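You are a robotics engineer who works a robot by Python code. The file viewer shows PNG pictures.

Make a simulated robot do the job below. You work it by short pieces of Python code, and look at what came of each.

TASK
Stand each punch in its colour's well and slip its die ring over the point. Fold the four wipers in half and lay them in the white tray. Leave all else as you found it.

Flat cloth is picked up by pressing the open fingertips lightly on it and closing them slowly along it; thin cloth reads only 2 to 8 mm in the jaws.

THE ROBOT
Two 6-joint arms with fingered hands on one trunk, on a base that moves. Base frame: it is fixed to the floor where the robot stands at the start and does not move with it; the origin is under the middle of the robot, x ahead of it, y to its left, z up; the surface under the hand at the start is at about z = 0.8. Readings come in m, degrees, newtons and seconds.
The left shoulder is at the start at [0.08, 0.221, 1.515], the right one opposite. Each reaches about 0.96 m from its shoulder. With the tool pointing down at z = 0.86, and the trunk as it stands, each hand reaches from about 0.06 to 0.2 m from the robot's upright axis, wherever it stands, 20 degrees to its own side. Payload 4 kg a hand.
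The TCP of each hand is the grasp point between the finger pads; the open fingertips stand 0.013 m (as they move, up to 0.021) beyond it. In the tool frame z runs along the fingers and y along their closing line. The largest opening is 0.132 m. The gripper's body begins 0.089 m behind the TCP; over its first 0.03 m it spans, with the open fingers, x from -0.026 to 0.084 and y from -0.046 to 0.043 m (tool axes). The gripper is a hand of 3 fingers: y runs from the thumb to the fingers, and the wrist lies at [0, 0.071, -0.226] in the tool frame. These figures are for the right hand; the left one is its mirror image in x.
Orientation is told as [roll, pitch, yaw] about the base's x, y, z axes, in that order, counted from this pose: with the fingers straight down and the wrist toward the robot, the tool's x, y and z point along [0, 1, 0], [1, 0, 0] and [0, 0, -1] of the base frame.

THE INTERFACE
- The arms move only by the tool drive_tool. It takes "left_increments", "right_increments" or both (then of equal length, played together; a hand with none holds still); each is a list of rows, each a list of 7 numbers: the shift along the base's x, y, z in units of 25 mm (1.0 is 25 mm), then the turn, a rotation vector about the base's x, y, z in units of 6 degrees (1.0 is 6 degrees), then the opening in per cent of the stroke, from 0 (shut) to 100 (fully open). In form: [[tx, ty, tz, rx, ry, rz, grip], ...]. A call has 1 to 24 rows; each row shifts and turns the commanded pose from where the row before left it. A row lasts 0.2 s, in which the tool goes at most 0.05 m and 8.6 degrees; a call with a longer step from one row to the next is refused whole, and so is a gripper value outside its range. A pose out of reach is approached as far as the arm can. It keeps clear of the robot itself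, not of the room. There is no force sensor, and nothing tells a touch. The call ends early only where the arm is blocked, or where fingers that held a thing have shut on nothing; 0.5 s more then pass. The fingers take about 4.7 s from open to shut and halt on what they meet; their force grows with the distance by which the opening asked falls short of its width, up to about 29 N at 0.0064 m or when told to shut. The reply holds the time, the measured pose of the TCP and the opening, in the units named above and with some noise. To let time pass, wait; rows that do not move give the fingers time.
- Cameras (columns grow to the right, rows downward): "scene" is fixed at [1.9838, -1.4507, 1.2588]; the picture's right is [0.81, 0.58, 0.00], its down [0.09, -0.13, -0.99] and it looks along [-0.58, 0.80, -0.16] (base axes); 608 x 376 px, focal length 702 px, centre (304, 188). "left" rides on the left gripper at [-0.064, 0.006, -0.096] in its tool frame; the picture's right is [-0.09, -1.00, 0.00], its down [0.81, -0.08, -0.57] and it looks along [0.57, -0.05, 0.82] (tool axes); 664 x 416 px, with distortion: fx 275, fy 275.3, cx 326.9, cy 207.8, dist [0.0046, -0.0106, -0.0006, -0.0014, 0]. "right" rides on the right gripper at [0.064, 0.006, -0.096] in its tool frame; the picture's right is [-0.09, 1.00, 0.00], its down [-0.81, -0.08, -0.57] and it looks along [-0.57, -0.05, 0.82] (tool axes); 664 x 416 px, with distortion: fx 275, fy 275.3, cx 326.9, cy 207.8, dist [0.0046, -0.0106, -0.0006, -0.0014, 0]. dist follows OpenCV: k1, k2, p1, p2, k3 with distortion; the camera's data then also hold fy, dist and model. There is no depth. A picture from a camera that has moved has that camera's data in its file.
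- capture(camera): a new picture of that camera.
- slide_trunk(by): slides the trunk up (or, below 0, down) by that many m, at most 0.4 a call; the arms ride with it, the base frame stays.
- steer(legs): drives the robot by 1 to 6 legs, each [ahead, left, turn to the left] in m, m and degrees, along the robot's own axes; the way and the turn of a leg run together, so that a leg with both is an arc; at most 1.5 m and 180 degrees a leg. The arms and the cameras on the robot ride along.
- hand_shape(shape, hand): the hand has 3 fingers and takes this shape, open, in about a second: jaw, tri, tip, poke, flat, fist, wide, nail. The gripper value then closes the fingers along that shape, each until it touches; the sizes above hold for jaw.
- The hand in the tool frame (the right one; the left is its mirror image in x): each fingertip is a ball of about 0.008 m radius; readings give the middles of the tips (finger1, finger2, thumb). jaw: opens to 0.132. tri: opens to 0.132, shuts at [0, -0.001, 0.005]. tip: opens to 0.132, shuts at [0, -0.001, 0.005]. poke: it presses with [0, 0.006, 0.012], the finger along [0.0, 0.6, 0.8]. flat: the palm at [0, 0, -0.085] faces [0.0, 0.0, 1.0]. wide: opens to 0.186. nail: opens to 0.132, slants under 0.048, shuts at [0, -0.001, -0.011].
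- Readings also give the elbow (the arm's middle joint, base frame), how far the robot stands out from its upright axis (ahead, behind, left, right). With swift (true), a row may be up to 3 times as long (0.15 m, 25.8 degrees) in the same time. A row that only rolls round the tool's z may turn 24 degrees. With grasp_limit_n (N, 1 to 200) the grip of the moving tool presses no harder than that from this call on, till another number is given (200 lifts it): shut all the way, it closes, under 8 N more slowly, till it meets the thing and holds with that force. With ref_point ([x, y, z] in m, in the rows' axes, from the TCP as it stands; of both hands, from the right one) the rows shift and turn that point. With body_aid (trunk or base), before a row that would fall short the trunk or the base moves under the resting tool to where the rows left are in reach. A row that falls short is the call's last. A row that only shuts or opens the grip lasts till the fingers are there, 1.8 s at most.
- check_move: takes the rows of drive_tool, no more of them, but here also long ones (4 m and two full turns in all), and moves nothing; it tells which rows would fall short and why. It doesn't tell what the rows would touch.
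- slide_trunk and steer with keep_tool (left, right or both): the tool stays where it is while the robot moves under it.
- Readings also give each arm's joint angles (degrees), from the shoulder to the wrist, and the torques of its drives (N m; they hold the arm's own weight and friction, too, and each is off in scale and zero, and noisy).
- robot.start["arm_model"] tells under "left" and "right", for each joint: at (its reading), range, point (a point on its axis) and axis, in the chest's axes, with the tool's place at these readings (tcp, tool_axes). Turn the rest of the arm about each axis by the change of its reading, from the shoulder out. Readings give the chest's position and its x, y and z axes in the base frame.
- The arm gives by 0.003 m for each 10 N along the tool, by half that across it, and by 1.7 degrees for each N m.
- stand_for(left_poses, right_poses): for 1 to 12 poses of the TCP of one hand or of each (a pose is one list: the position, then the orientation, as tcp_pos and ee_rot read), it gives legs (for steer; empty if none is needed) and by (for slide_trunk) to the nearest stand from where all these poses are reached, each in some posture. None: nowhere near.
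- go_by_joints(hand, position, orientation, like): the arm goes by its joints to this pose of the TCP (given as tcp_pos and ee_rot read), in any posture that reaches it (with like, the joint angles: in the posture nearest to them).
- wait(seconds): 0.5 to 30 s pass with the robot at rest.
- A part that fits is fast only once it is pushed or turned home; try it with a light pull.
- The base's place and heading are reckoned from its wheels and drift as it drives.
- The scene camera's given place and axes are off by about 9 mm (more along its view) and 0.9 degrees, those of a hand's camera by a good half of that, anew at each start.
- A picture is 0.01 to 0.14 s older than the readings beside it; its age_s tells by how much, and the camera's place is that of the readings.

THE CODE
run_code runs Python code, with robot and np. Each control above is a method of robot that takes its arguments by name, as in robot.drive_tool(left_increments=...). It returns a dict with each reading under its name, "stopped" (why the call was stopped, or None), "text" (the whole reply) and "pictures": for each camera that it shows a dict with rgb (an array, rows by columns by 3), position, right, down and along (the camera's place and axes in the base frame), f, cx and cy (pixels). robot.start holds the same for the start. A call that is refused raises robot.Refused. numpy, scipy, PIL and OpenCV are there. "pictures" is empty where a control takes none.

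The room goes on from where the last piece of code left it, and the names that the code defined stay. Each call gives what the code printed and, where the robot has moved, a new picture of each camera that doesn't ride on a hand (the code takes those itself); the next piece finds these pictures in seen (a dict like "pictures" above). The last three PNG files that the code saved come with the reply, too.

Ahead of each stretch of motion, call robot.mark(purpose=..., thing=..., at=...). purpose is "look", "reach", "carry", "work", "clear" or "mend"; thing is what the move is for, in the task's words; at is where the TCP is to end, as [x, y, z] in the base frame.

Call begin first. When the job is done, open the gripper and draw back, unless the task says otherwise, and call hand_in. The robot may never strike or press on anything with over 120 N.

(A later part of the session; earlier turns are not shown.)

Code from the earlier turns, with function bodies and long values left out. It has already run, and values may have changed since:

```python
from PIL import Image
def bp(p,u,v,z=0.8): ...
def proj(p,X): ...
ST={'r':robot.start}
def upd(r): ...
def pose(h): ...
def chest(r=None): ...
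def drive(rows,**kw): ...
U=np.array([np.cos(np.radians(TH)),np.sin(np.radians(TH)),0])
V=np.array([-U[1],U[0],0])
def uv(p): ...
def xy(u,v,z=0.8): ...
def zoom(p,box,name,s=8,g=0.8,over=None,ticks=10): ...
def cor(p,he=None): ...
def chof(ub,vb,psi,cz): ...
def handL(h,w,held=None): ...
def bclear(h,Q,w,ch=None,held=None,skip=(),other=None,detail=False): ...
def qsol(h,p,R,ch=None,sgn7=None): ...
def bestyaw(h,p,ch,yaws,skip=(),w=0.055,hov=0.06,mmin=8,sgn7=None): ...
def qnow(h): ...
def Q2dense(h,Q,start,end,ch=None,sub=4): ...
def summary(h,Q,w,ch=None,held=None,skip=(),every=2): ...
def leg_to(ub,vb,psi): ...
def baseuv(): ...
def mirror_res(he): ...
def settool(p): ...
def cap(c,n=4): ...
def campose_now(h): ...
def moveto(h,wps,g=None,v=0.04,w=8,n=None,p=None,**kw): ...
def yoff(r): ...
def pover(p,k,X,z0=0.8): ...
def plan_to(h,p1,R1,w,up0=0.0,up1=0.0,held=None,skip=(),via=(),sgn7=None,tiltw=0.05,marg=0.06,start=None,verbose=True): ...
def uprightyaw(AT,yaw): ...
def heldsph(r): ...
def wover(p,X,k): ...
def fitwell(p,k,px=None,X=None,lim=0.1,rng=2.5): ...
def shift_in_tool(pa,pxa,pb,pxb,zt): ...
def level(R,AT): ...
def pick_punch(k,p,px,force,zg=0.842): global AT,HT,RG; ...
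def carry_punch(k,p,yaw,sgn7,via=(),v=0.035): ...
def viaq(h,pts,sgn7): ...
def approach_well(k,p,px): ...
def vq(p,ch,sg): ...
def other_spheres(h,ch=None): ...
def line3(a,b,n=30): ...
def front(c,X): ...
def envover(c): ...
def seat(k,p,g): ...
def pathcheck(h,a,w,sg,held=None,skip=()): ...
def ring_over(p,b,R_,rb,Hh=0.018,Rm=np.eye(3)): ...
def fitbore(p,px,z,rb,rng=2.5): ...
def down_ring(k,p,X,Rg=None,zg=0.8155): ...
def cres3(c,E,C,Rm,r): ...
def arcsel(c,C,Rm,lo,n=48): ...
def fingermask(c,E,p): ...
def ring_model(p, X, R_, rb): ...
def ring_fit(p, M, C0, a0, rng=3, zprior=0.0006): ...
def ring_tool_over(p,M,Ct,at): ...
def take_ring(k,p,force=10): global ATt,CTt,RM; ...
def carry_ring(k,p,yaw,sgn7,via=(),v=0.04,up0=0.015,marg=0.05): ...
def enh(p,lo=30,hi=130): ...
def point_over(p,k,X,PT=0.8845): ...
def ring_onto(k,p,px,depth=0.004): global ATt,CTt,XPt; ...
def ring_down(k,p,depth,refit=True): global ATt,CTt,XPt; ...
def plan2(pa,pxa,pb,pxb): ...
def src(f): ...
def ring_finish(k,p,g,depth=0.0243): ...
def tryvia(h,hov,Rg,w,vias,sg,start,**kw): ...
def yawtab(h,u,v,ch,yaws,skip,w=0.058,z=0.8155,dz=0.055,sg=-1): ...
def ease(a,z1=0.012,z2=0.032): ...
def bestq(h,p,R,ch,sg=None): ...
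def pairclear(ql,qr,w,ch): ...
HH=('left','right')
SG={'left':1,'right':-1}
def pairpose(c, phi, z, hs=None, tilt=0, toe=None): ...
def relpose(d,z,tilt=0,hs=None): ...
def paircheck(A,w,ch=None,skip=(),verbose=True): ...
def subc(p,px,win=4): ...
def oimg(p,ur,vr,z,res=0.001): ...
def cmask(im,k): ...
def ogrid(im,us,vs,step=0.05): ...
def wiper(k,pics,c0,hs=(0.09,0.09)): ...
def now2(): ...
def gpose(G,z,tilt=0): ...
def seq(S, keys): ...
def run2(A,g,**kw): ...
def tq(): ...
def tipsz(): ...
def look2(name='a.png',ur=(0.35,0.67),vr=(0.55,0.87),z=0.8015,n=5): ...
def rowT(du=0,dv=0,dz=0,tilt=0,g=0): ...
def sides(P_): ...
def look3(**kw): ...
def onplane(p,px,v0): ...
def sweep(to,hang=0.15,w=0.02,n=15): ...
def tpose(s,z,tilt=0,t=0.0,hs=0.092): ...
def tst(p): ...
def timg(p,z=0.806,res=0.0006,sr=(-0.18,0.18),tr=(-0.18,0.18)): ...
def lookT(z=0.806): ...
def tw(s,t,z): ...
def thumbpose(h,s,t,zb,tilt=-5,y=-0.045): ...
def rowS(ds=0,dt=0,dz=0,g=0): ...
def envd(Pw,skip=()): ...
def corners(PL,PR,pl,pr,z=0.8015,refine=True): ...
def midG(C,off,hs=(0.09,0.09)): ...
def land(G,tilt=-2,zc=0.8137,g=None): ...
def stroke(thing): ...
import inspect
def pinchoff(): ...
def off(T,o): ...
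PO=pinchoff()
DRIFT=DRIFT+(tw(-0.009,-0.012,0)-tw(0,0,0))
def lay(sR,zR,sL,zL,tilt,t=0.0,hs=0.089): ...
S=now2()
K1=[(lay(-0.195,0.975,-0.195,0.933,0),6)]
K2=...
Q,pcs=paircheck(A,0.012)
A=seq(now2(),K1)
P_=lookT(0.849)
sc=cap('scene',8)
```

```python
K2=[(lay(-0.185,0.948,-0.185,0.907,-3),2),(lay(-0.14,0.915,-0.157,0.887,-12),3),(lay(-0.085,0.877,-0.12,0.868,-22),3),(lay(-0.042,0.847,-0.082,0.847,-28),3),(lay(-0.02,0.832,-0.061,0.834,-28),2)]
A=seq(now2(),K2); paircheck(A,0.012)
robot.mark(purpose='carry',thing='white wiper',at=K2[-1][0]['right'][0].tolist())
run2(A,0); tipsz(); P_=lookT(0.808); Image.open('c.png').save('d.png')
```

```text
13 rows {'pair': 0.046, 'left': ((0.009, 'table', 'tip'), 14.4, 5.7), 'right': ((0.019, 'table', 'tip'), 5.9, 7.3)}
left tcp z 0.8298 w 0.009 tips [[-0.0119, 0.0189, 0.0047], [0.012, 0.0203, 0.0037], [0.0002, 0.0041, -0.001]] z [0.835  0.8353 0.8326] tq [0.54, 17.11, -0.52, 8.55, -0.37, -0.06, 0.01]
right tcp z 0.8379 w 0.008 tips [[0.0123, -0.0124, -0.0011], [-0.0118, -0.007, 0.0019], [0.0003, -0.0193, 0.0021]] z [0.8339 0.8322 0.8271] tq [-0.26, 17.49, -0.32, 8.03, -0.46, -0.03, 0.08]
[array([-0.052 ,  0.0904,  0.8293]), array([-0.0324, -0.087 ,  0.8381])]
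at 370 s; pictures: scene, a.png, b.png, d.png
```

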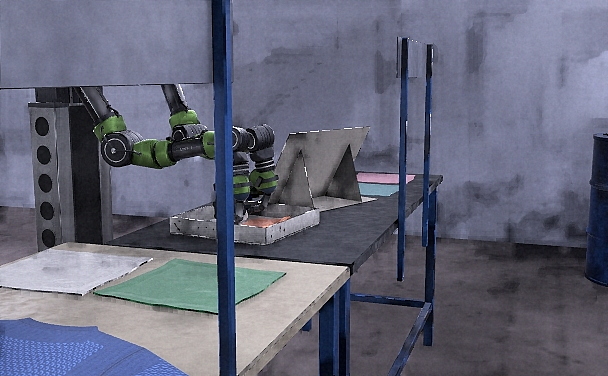

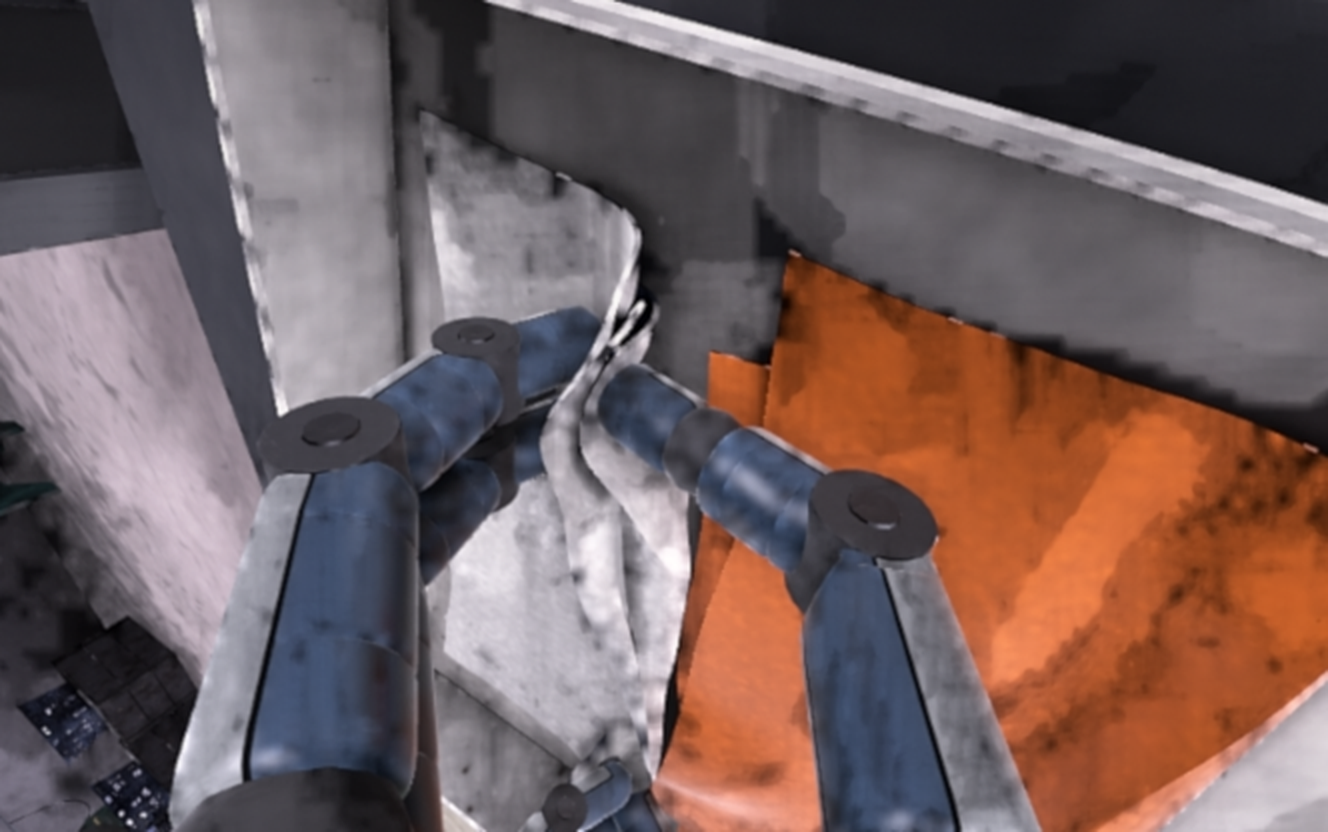

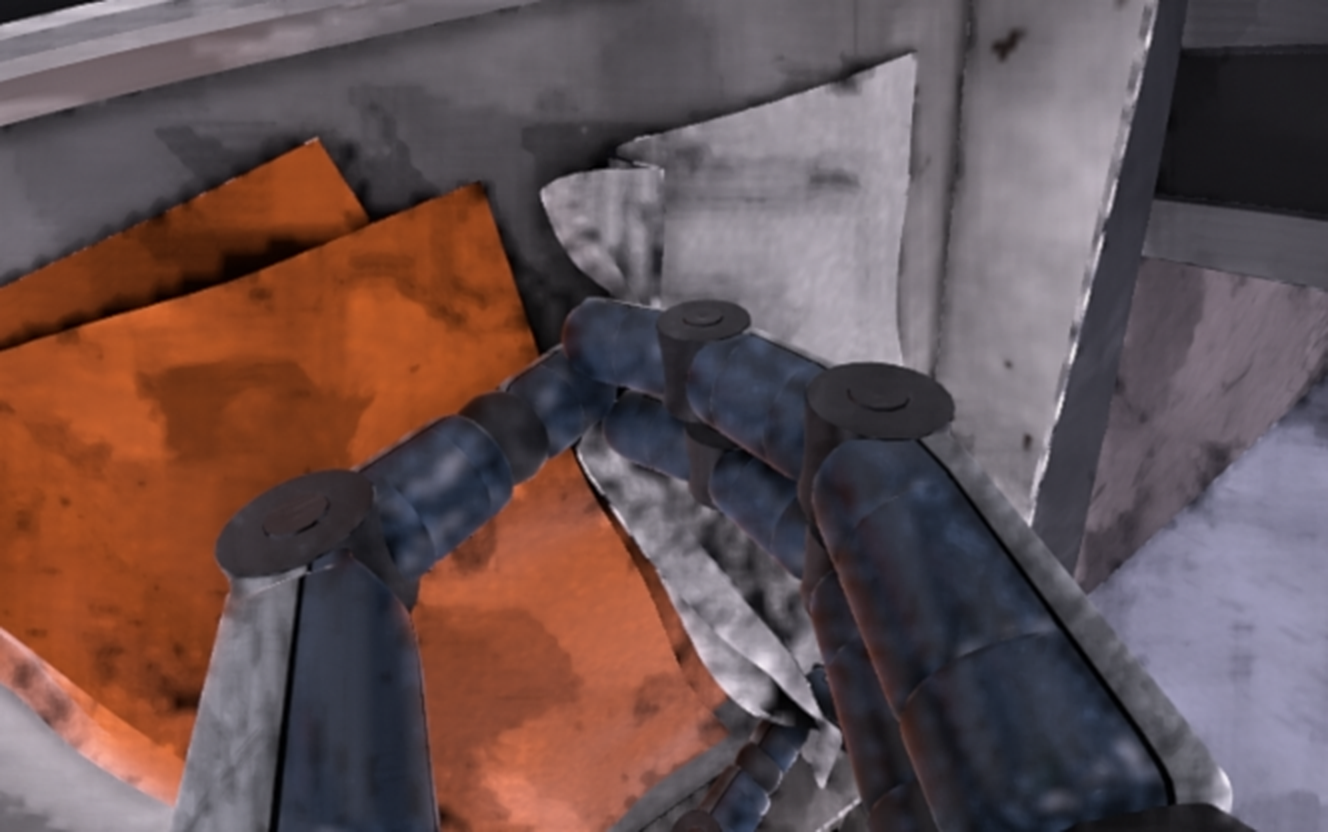

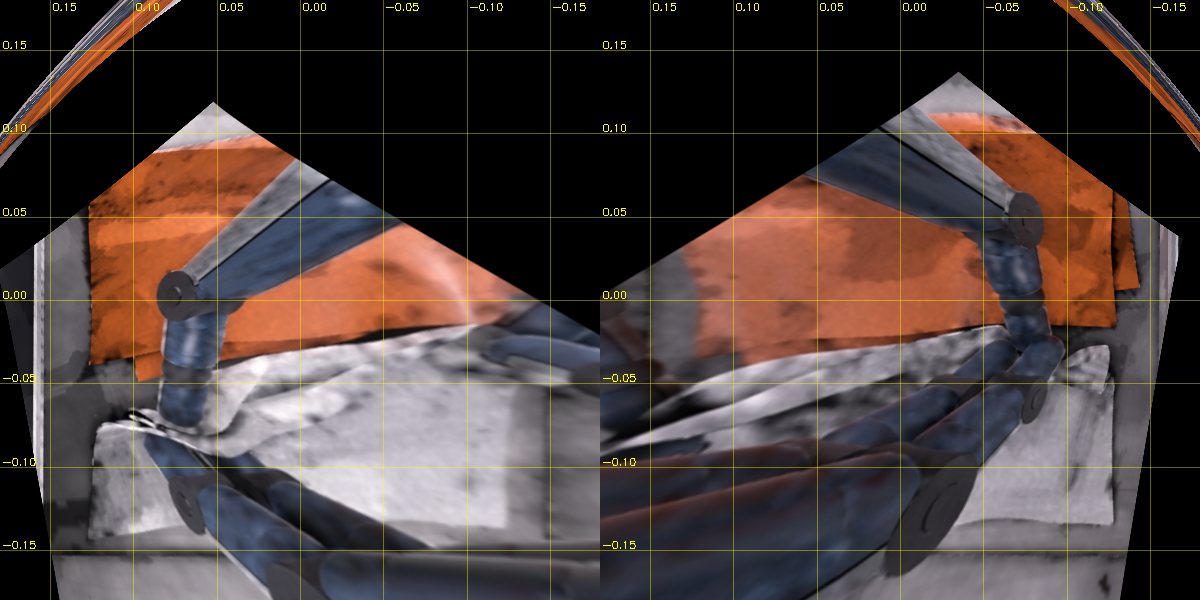

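```python
robot.mark(purpose='clear',thing='white wiper',at=tw(0,-0.09,0.90).tolist())
L_=[rowS(0.008,0,-0.001,0),rowS(0.008,0,-0.001,0)]+[rowS(0.004,0,0.002,20)]*5+[rowS(0.012,0,0.002,20),rowS(0.012,0,0.006,22),rowS(0.006,0,0.02,26),rowS(0,0,0.03,30)]
R_=[rowS(0.004,0,-0.002,0),rowS(0.004,0,-0.002,0)]+[rowS(0.002,0,0.001,20)]*5+[rowS(0.008,0,0.003,20),rowS(0.008,0,0.008,22),rowS(0.004,0,0.02,26),rowS(0,0,0.03,30)]
drive({'left':L_,'right':R_}); tipsz(); P_=lookT(0.808); Image.open('c.png').save('d.png')
```

```text
left tcp z 0.8951 w 0.0396 tips [[-0.0122, 0.0276, 0.0048], [0.0119, 0.0282, 0.0062], [0.0007, -0.0294, 0.0045]] z [0.9043 0.9021 0.8774] tq [0.3, 22.08, -0.8, 8.83, -0.06, -0.13, 0.0]
right tcp z 0.9003 w 0.0389 tips [[0.0116, 0.0286, 0.0047], [-0.0119, 0.0284, 0.0052], [0.0001, -0.0292, 0.0035]] z [0.9101 0.9081 0.8837] tq [-0.43, 20.65, -0.2, 7.4, -0.16, -0.34, 0.14]
[array([0.0138, 0.0902, 0.8946]), array([ 0.0057, -0.0873,  0.9003])]
at 373 s; pictures: scene, a.png, b.png, d.png
```

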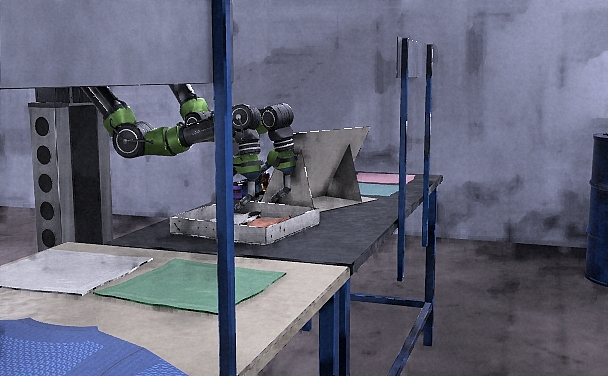

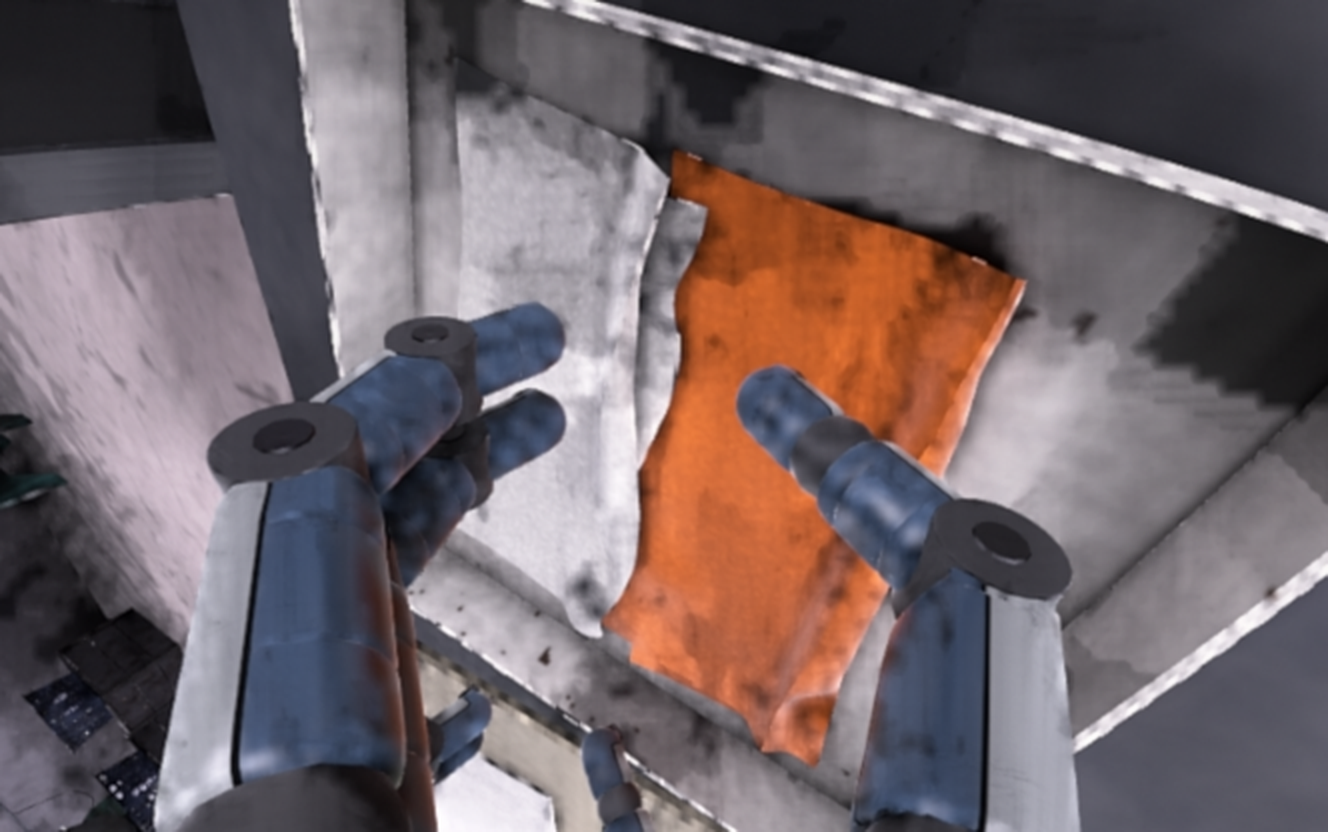

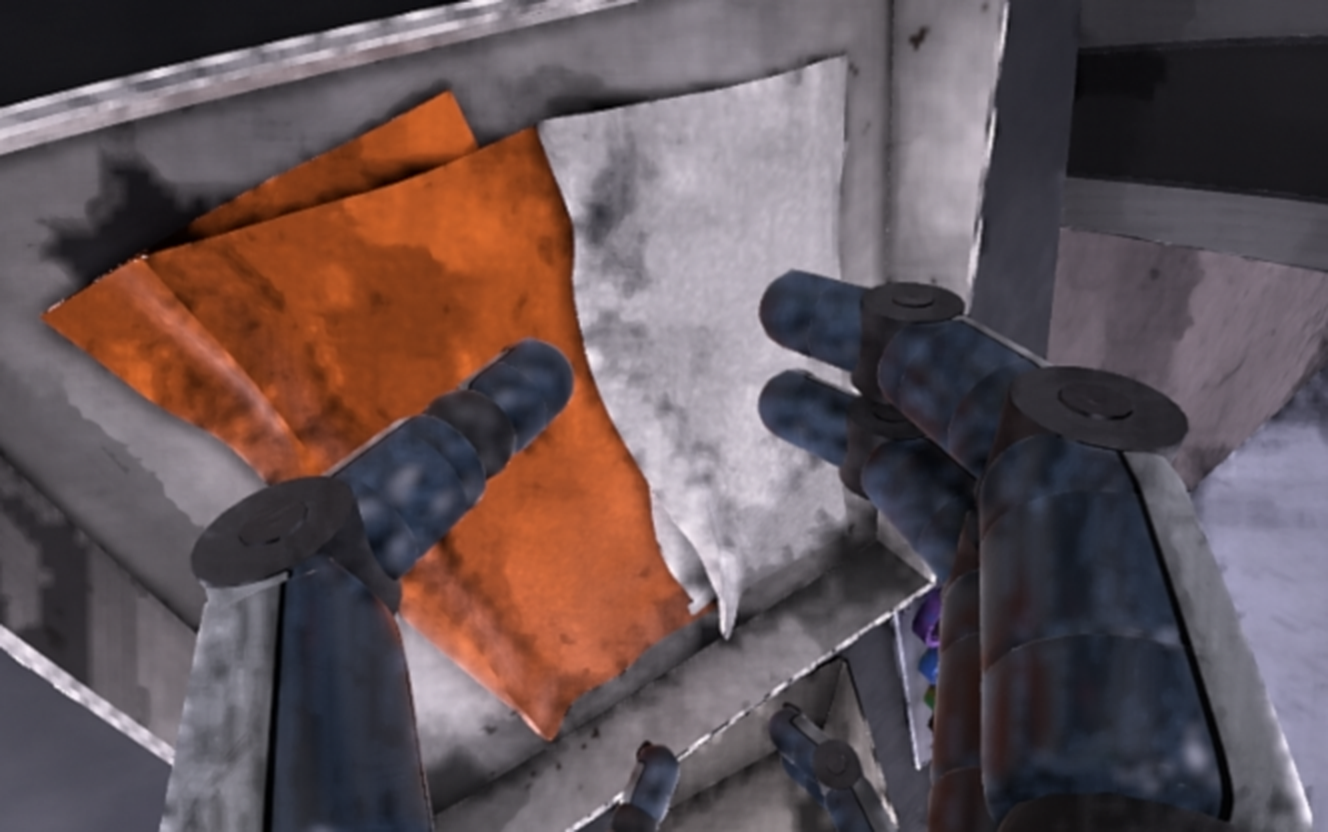

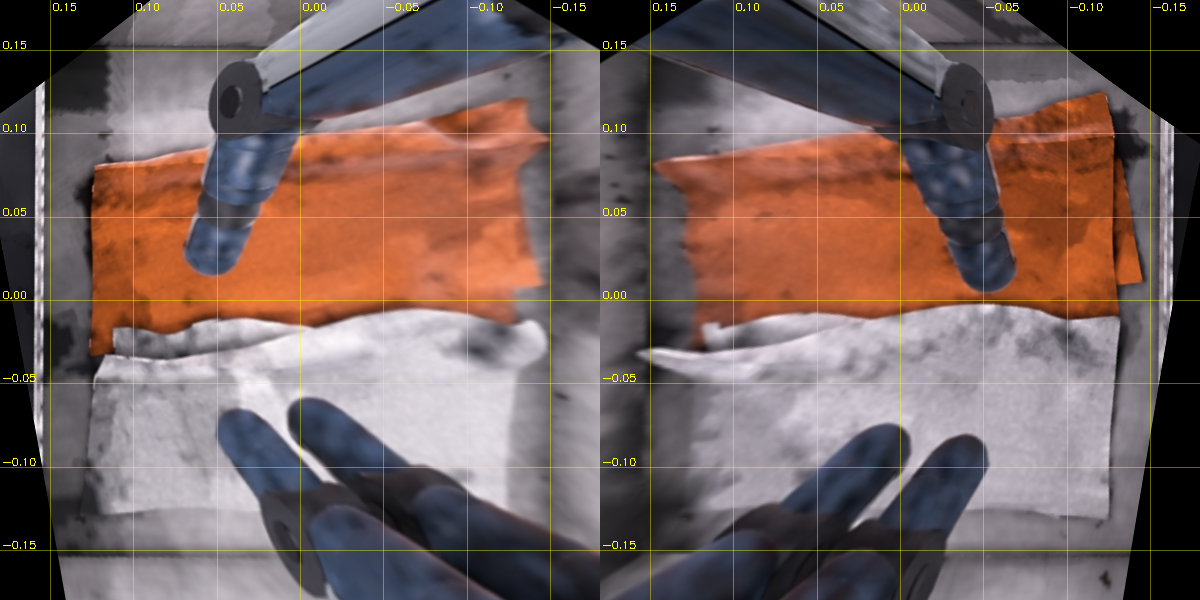

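```python
PT2=P_
GO=37
T=relpose(0.50,0.96,-1.5,hs=0.088)
A=seq(now2(),[(T,6)]); Q,_=paircheck(A,0.05)
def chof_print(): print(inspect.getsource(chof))
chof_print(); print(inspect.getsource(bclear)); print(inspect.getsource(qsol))
to=(0.05,0.735,-1.5); ch=chof(*to,chest()[0][2])
G={'left':np.array([0.803,0.806]),'right':np.array([0.795,0.642])}
for z in (0.814,0.90,1.0):
    T_=gpose(G,z,-1.5); paircheck({h:([T_[h][0]],[T_[h][1]]) for h in HH},0.05,ch,skip=['table'])
```

```text
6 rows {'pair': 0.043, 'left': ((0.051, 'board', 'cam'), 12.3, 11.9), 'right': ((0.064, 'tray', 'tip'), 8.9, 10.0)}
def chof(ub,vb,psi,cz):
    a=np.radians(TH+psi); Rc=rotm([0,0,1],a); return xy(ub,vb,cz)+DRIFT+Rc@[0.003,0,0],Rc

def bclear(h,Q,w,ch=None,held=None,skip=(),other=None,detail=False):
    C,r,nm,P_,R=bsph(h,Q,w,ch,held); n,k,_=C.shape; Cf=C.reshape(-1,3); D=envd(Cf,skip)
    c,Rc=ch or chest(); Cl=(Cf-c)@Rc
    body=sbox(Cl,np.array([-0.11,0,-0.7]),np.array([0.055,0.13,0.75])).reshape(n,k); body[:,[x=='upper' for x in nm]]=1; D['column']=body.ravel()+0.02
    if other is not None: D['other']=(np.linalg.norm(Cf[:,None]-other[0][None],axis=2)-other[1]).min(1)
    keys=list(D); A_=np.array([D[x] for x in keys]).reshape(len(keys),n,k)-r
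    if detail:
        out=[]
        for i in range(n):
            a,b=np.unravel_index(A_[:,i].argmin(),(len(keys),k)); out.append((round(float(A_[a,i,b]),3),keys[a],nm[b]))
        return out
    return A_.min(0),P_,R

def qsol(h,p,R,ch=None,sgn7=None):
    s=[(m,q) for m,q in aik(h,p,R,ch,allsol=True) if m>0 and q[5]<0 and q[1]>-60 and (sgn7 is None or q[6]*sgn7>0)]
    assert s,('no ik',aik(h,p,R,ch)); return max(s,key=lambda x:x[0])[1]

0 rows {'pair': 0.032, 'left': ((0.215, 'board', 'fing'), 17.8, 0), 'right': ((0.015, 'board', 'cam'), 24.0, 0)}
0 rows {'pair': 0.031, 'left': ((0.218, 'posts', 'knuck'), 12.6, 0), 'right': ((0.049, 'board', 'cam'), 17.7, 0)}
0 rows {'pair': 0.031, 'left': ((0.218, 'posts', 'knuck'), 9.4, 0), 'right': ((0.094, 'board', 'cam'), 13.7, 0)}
at 373 s; pictures: none, as the robot has not moved
```

```python
T=relpose(0.455,0.96,-1.5,hs=0.085)
S=now2(); Tm=relpose(0.56,0.945,-18,hs=0.087)
A=seq(S,[(Tm,3),(T,4)]); Q,_=paircheck(A,0.05)
robot.mark(purpose='reach',thing='teal wiper',at=(xy(0.795,0.642,0.814)+DRIFT).tolist())
run2(A,GO); P_=lookT(0.808); Image.open('c.png').save('d.png'); PT3=P_
print(sweep((0.05,0.735,-1.5),0,0.05))
```

```text
7 rows {'pair': 0.037, 'left': ((0.038, 'board', 'cam'), 10.7, 10.9), 'right': ((0.064, 'tray', 'tip'), 8.9, 9.1)}
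[array([-0.1373,  0.1073,  0.9608]), array([-0.1352, -0.0618,  0.9605])]
[(0.103, 'tray', 'tip'), (0.086, 'board', 'knuck'), (0.061, 'board', 'knuck'), (0.067, 'p_purple', 'tip'), (0.066, 'p_blue', 'tip'), (0.066, 'p_blue', 'tip'), (0.066, 'p_purple', 'tip'), (0.065, 'p_blue', 'tip'), (0.065, 'p_blue', 'tip'), (0.066, 'p_green', 'tip'), (0.067, 'p_yellow', 'tip'), (0.066, 'p_red', 'tip'), (0.072, 'p_red', 'tip'), (0.103, 'p_red', 'tip'), (0.149, 'p_red', 'tip')]
at 376 s; pictures: scene, a.png, b.png, d.png
```

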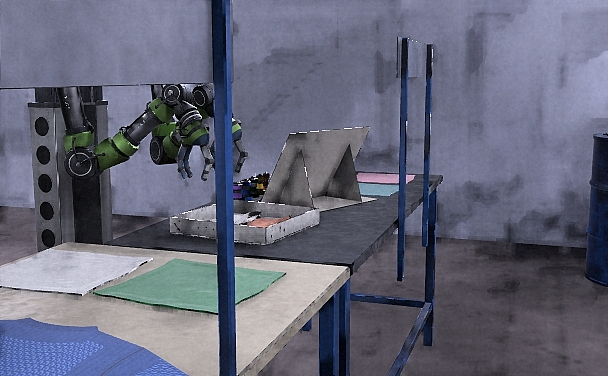

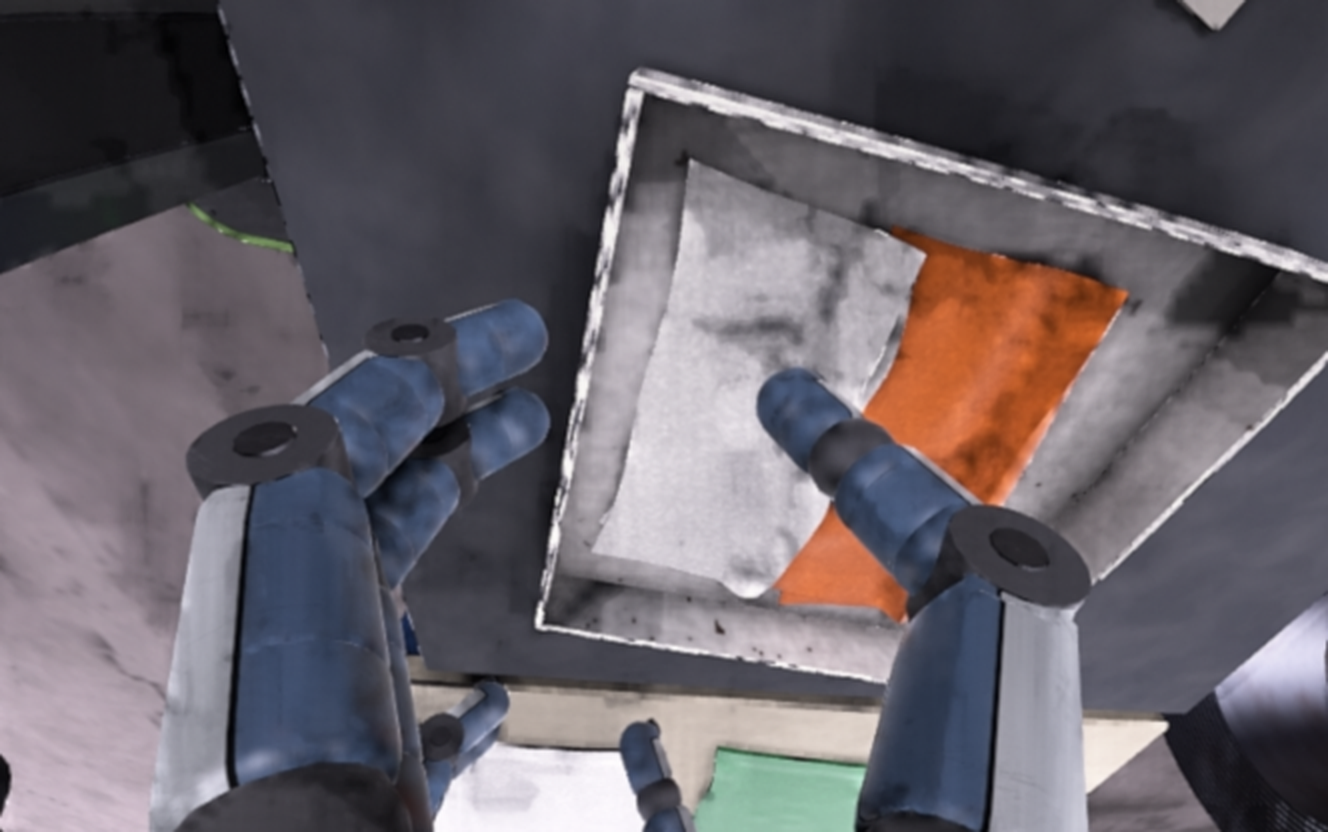

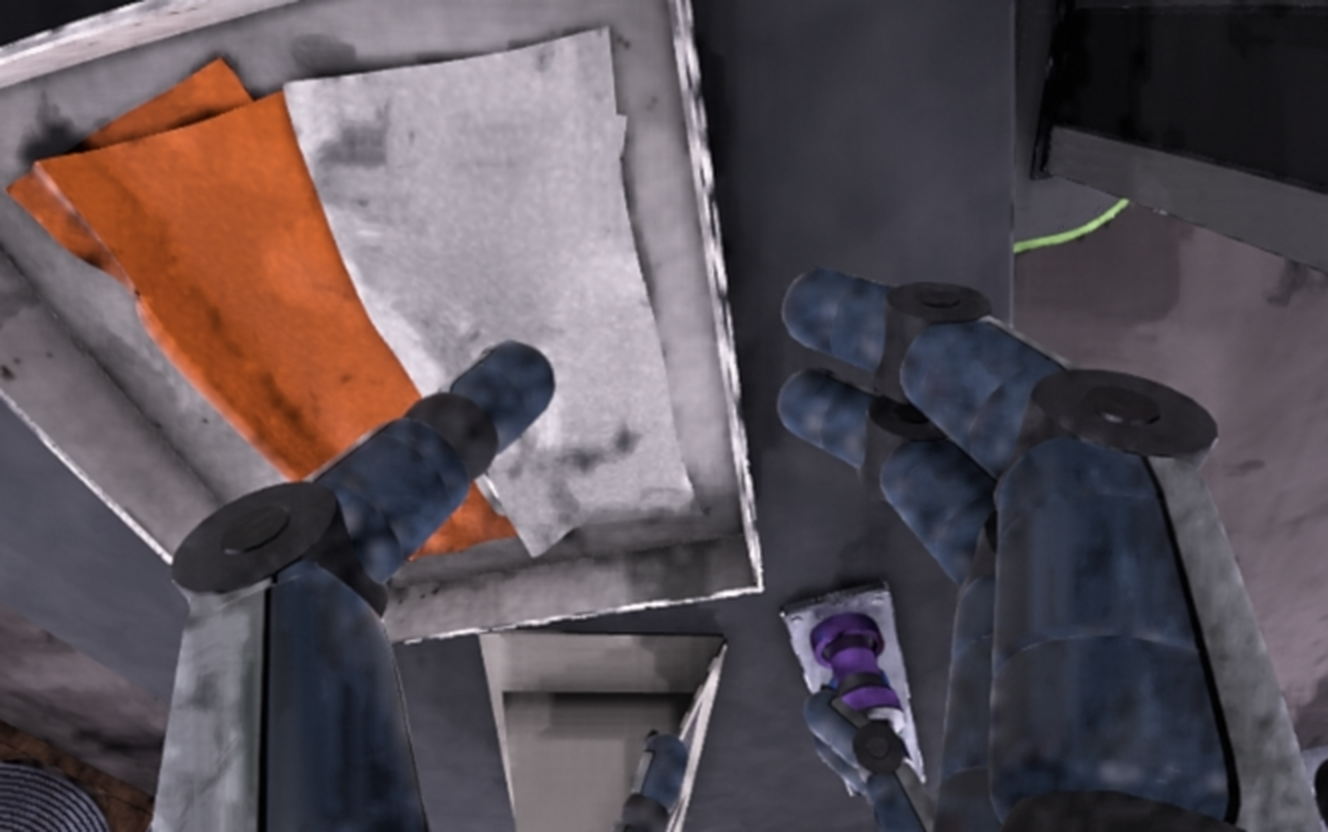

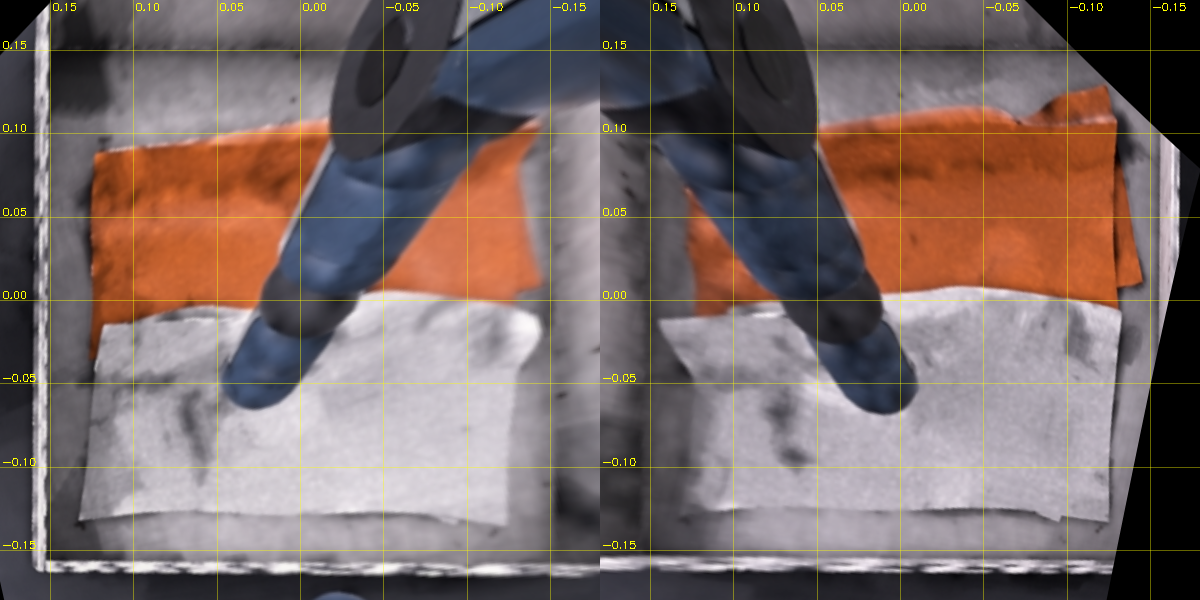

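```python
r=upd(robot.steer(legs=[leg_to(0.05,0.735,-1.5)])); print(r['stopped'],baseuv())
P_=look2(ur=(0.62,0.96),vr=(0.54,0.88))
```

```text
None (array([0.0535, 0.7367]), -2.6)
at 380 s; pictures: scene, c.png, a.png, b.png
```

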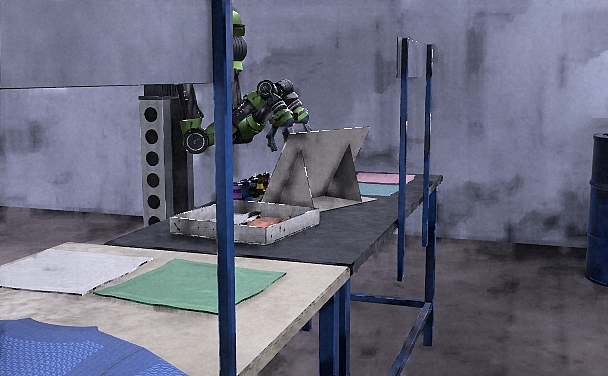

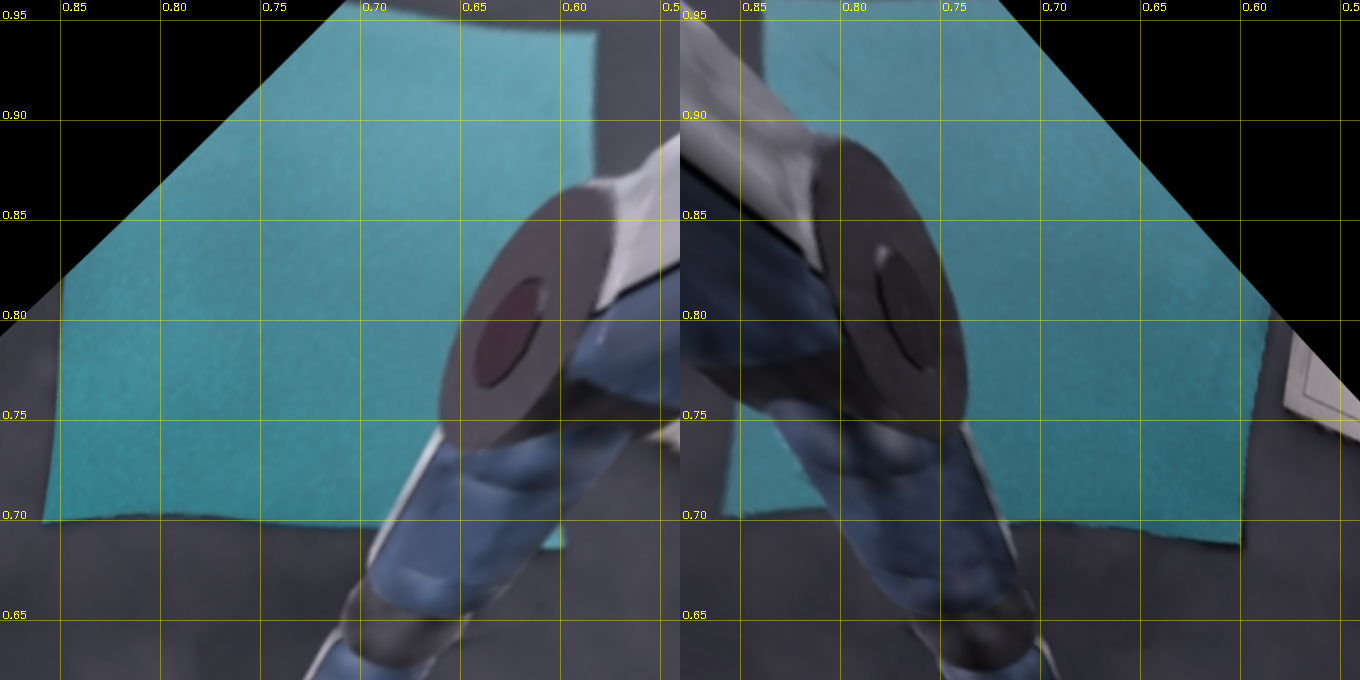

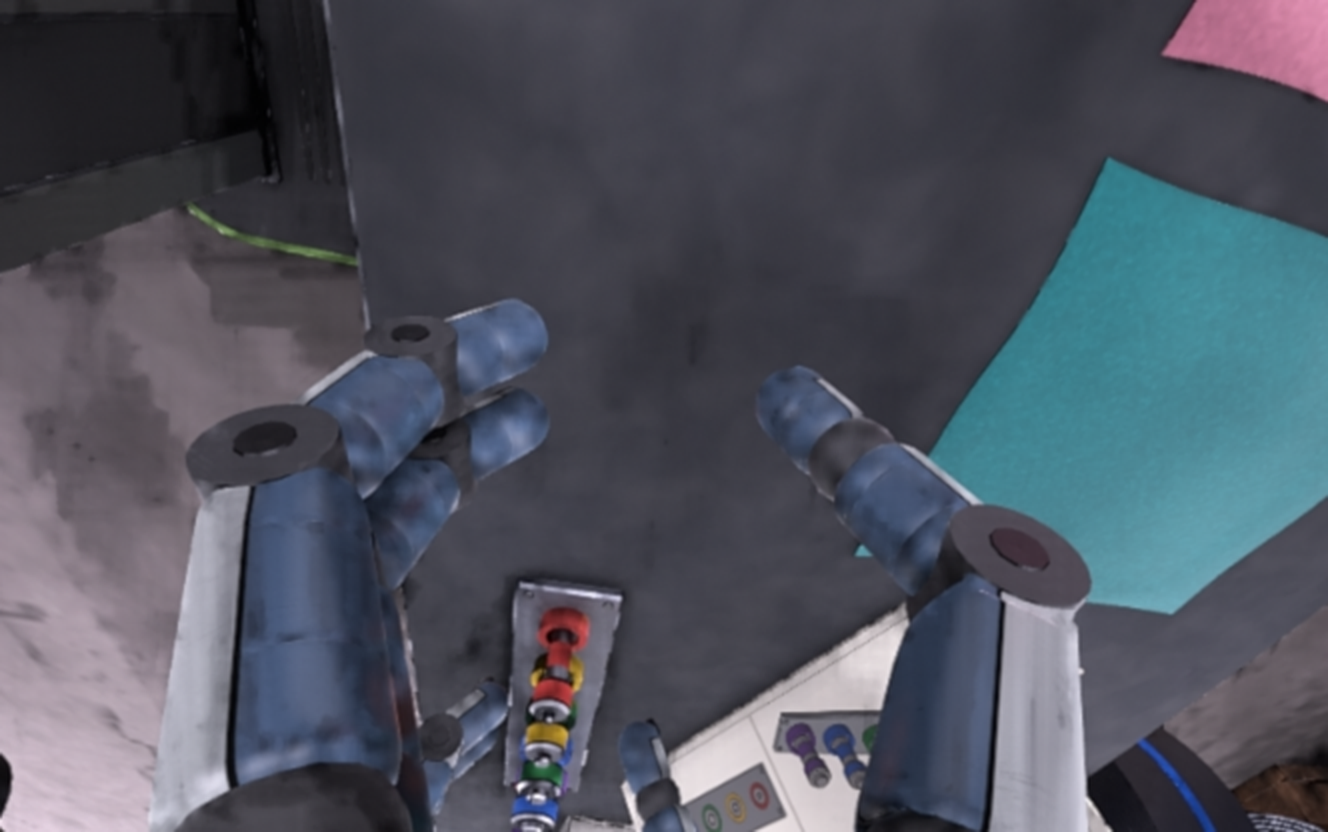

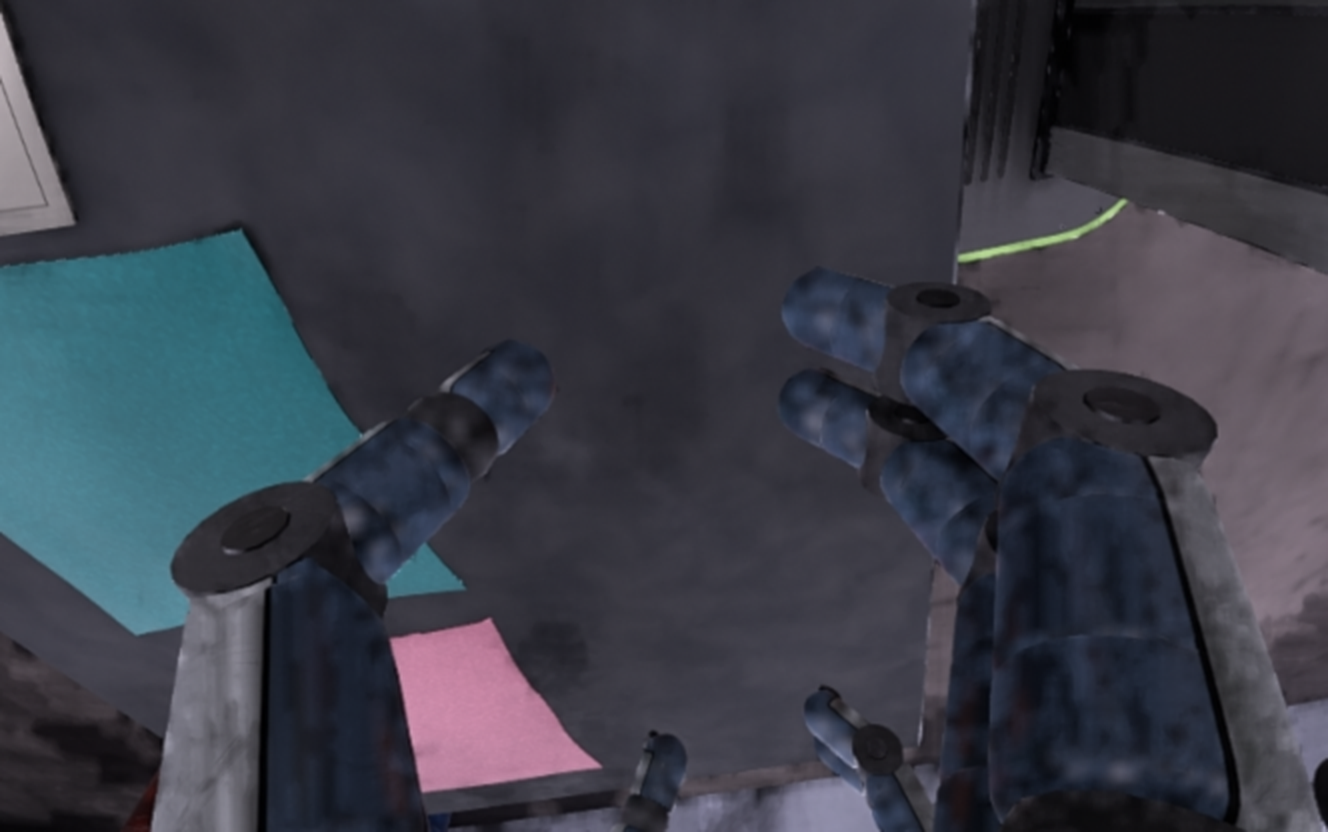

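```python
bc=uv(bp(cor(P_[1]),38,112,0.802)-DRIFT); print(bc)
DRIFT_T=DRIFT.copy()
DRIFT=DRIFT+U*(bc[0]-0.749)+V*(bc[1]-0.566); print(DRIFT)
C=corners(P_[0],P_[1],{'NL':(554.5,78.5),'FR':(586,306.5)},{'NR':(121,114),'FL':(68,317)})
G=midG(C,-0.004,(0.085,0.075)); print(G)
A=seq(now2(),[(gpose({h:G[h]+[-0.10,0.004] for h in HH},0.955,-1.5),5),(gpose(G,0.905,-1.5),4)]); Q,_=paircheck(A,0.05)
T_=gpose(G,0.814,-1.5); paircheck({h:([T_[h][0]],[T_[h][1]]) for h in HH},0.05,skip=['table'])
```

```text
[0.7565 0.5789 0.802 ]
[-0.0096 -0.0071  0.    ]
{'NL': [0.691, 0.8463], 'FR': [0.9359, 0.5692], 'NR': [0.6806, 0.587], 'FL': [0.9551, 0.8264]} sides [np.float64(0.2648), np.float64(0.256), np.float64(0.2596), np.float64(0.2579)]
{'left': array([0.8165, 0.7923]), 'right': array([0.8074, 0.6326])}
9 rows {'pair': 0.027, 'left': ((0.091, 'table', 'tip'), 9.6, 11.3), 'right': ((0.038, 'board', 'cam'), 14.6, 12.0)}
Traceback (most recent call last):
  File "code211", line 7, in <module>
    T_=gpose(G,0.814,-1.5); paircheck({h:([T_[h][0]],[T_[h][1]]) for h in HH},0.05,skip=['table'])
                            ~~~~~~~~~^^^^^^^^^^^^^^^^^^^^^^^^^^^^^^^^^^^^^^^^^^^^^^^^^^^^^^^^^^^^^
  File "code155", line 10, in paircheck
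    Q={h:np.array([qsol(h,p,R,ch,-1) for p,R in zip(*A[h])]) for h in HH}
                   ~~~~^^^^^^^^^^^^^
  File "code50", line 4, in qsol
    assert s,('no ik',aik(h,p,R,ch)); return max(s,key=lambda x:x[0])[1]
           ^
AssertionError: ('no ik', (-99, None))
at 380 s; pictures: none, as the robot has not moved
```

```python
print(baseuv())
to=(0.115,0.735,-3.0); ch=chof(*to,chest()[0][2])
for z in (0.814,0.90,1.0):
    T_=gpose(G,z,-1.5); Q,_=paircheck({h:([T_[h][0]],[T_[h][1]]) for h in HH},0.05,ch,skip=['table']); print(Q['left'].round(0),Q['right'].round(0))
print(sweep(to,0,0.05,5),leg_to(*to))
print({k:v for k,v in ST['r'].items() if 'stand' in k or 'ahead' in k})
```

```text
(array([0.0459, 0.7237]), -2.6)
0 rows {'pair': 0.027, 'left': ((0.199, 'posts', 'knuck'), 16.7, 0), 'right': ((0.005, 'board', 'cam'), 21.0, 0)}
[[ -14.   31.    0.   61.  -15.  -56. -155.]] [[ -17.   33.    0.   58.  -18.  -56. -151.]]
0 rows {'pair': 0.027, 'left': ((0.199, 'posts', 'knuck'), 12.8, 0), 'right': ((0.036, 'board', 'cam'), 16.5, 0)}
[[ -14.   32.    0.   74.  -14.  -69. -159.]] [[ -17.   33.    0.   72.  -16.  -69. -155.]]
0 rows {'pair': 0.027, 'left': ((0.199, 'posts', 'knuck'), 9.6, 0), 'right': ((0.081, 'board', 'cam'), 12.8, 0)}
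[[ -14.   37.    0.   83.  -13.  -83. -162.]] [[ -17.   38.    0.   81.  -15.  -83. -159.]]
[(0.133, 'p_red', 'tip'), (0.133, 'p_red', 'tip'), (0.135, 'p_red', 'tip'), (0.138, 'p_red', 'tip'), (0.143, 'p_red', 'tip')] [0.06842821244975499, 0.014617665229139515, -0.40000000000000213]
{'stands out': [0.53, 0.29, 0.32, 0.32]}
at 380 s; pictures: none, as the robot has not moved
```

```python
r=upd(robot.steer(legs=[leg_to(*to)])); print(r['stopped'],baseuv())
G=midG(C,-0.004,(0.091,0.067)); print(G)
A=seq(now2(),[(gpose({h:G[h]+[-0.09,0.004] for h in HH},0.945,-1.5),4),(gpose(G,0.895,-1.5),3)]); Q,_=paircheck(A,0.05)
run2(A,GO); P_=look2(ur=(0.65,0.99),vr=(0.53,0.87))
```

```text
None (array([0.1189, 0.7385]), -2.7)
{'left': array([0.8169, 0.7983]), 'right': array([0.8078, 0.6406])}
7 rows {'pair': 0.025, 'left': ((0.081, 'table', 'tip'), 11.0, 9.8), 'right': ((0.039, 'board', 'cam'), 15.1, 9.9)}
at 384 s; pictures: scene, c.png, a.png, b.png
```

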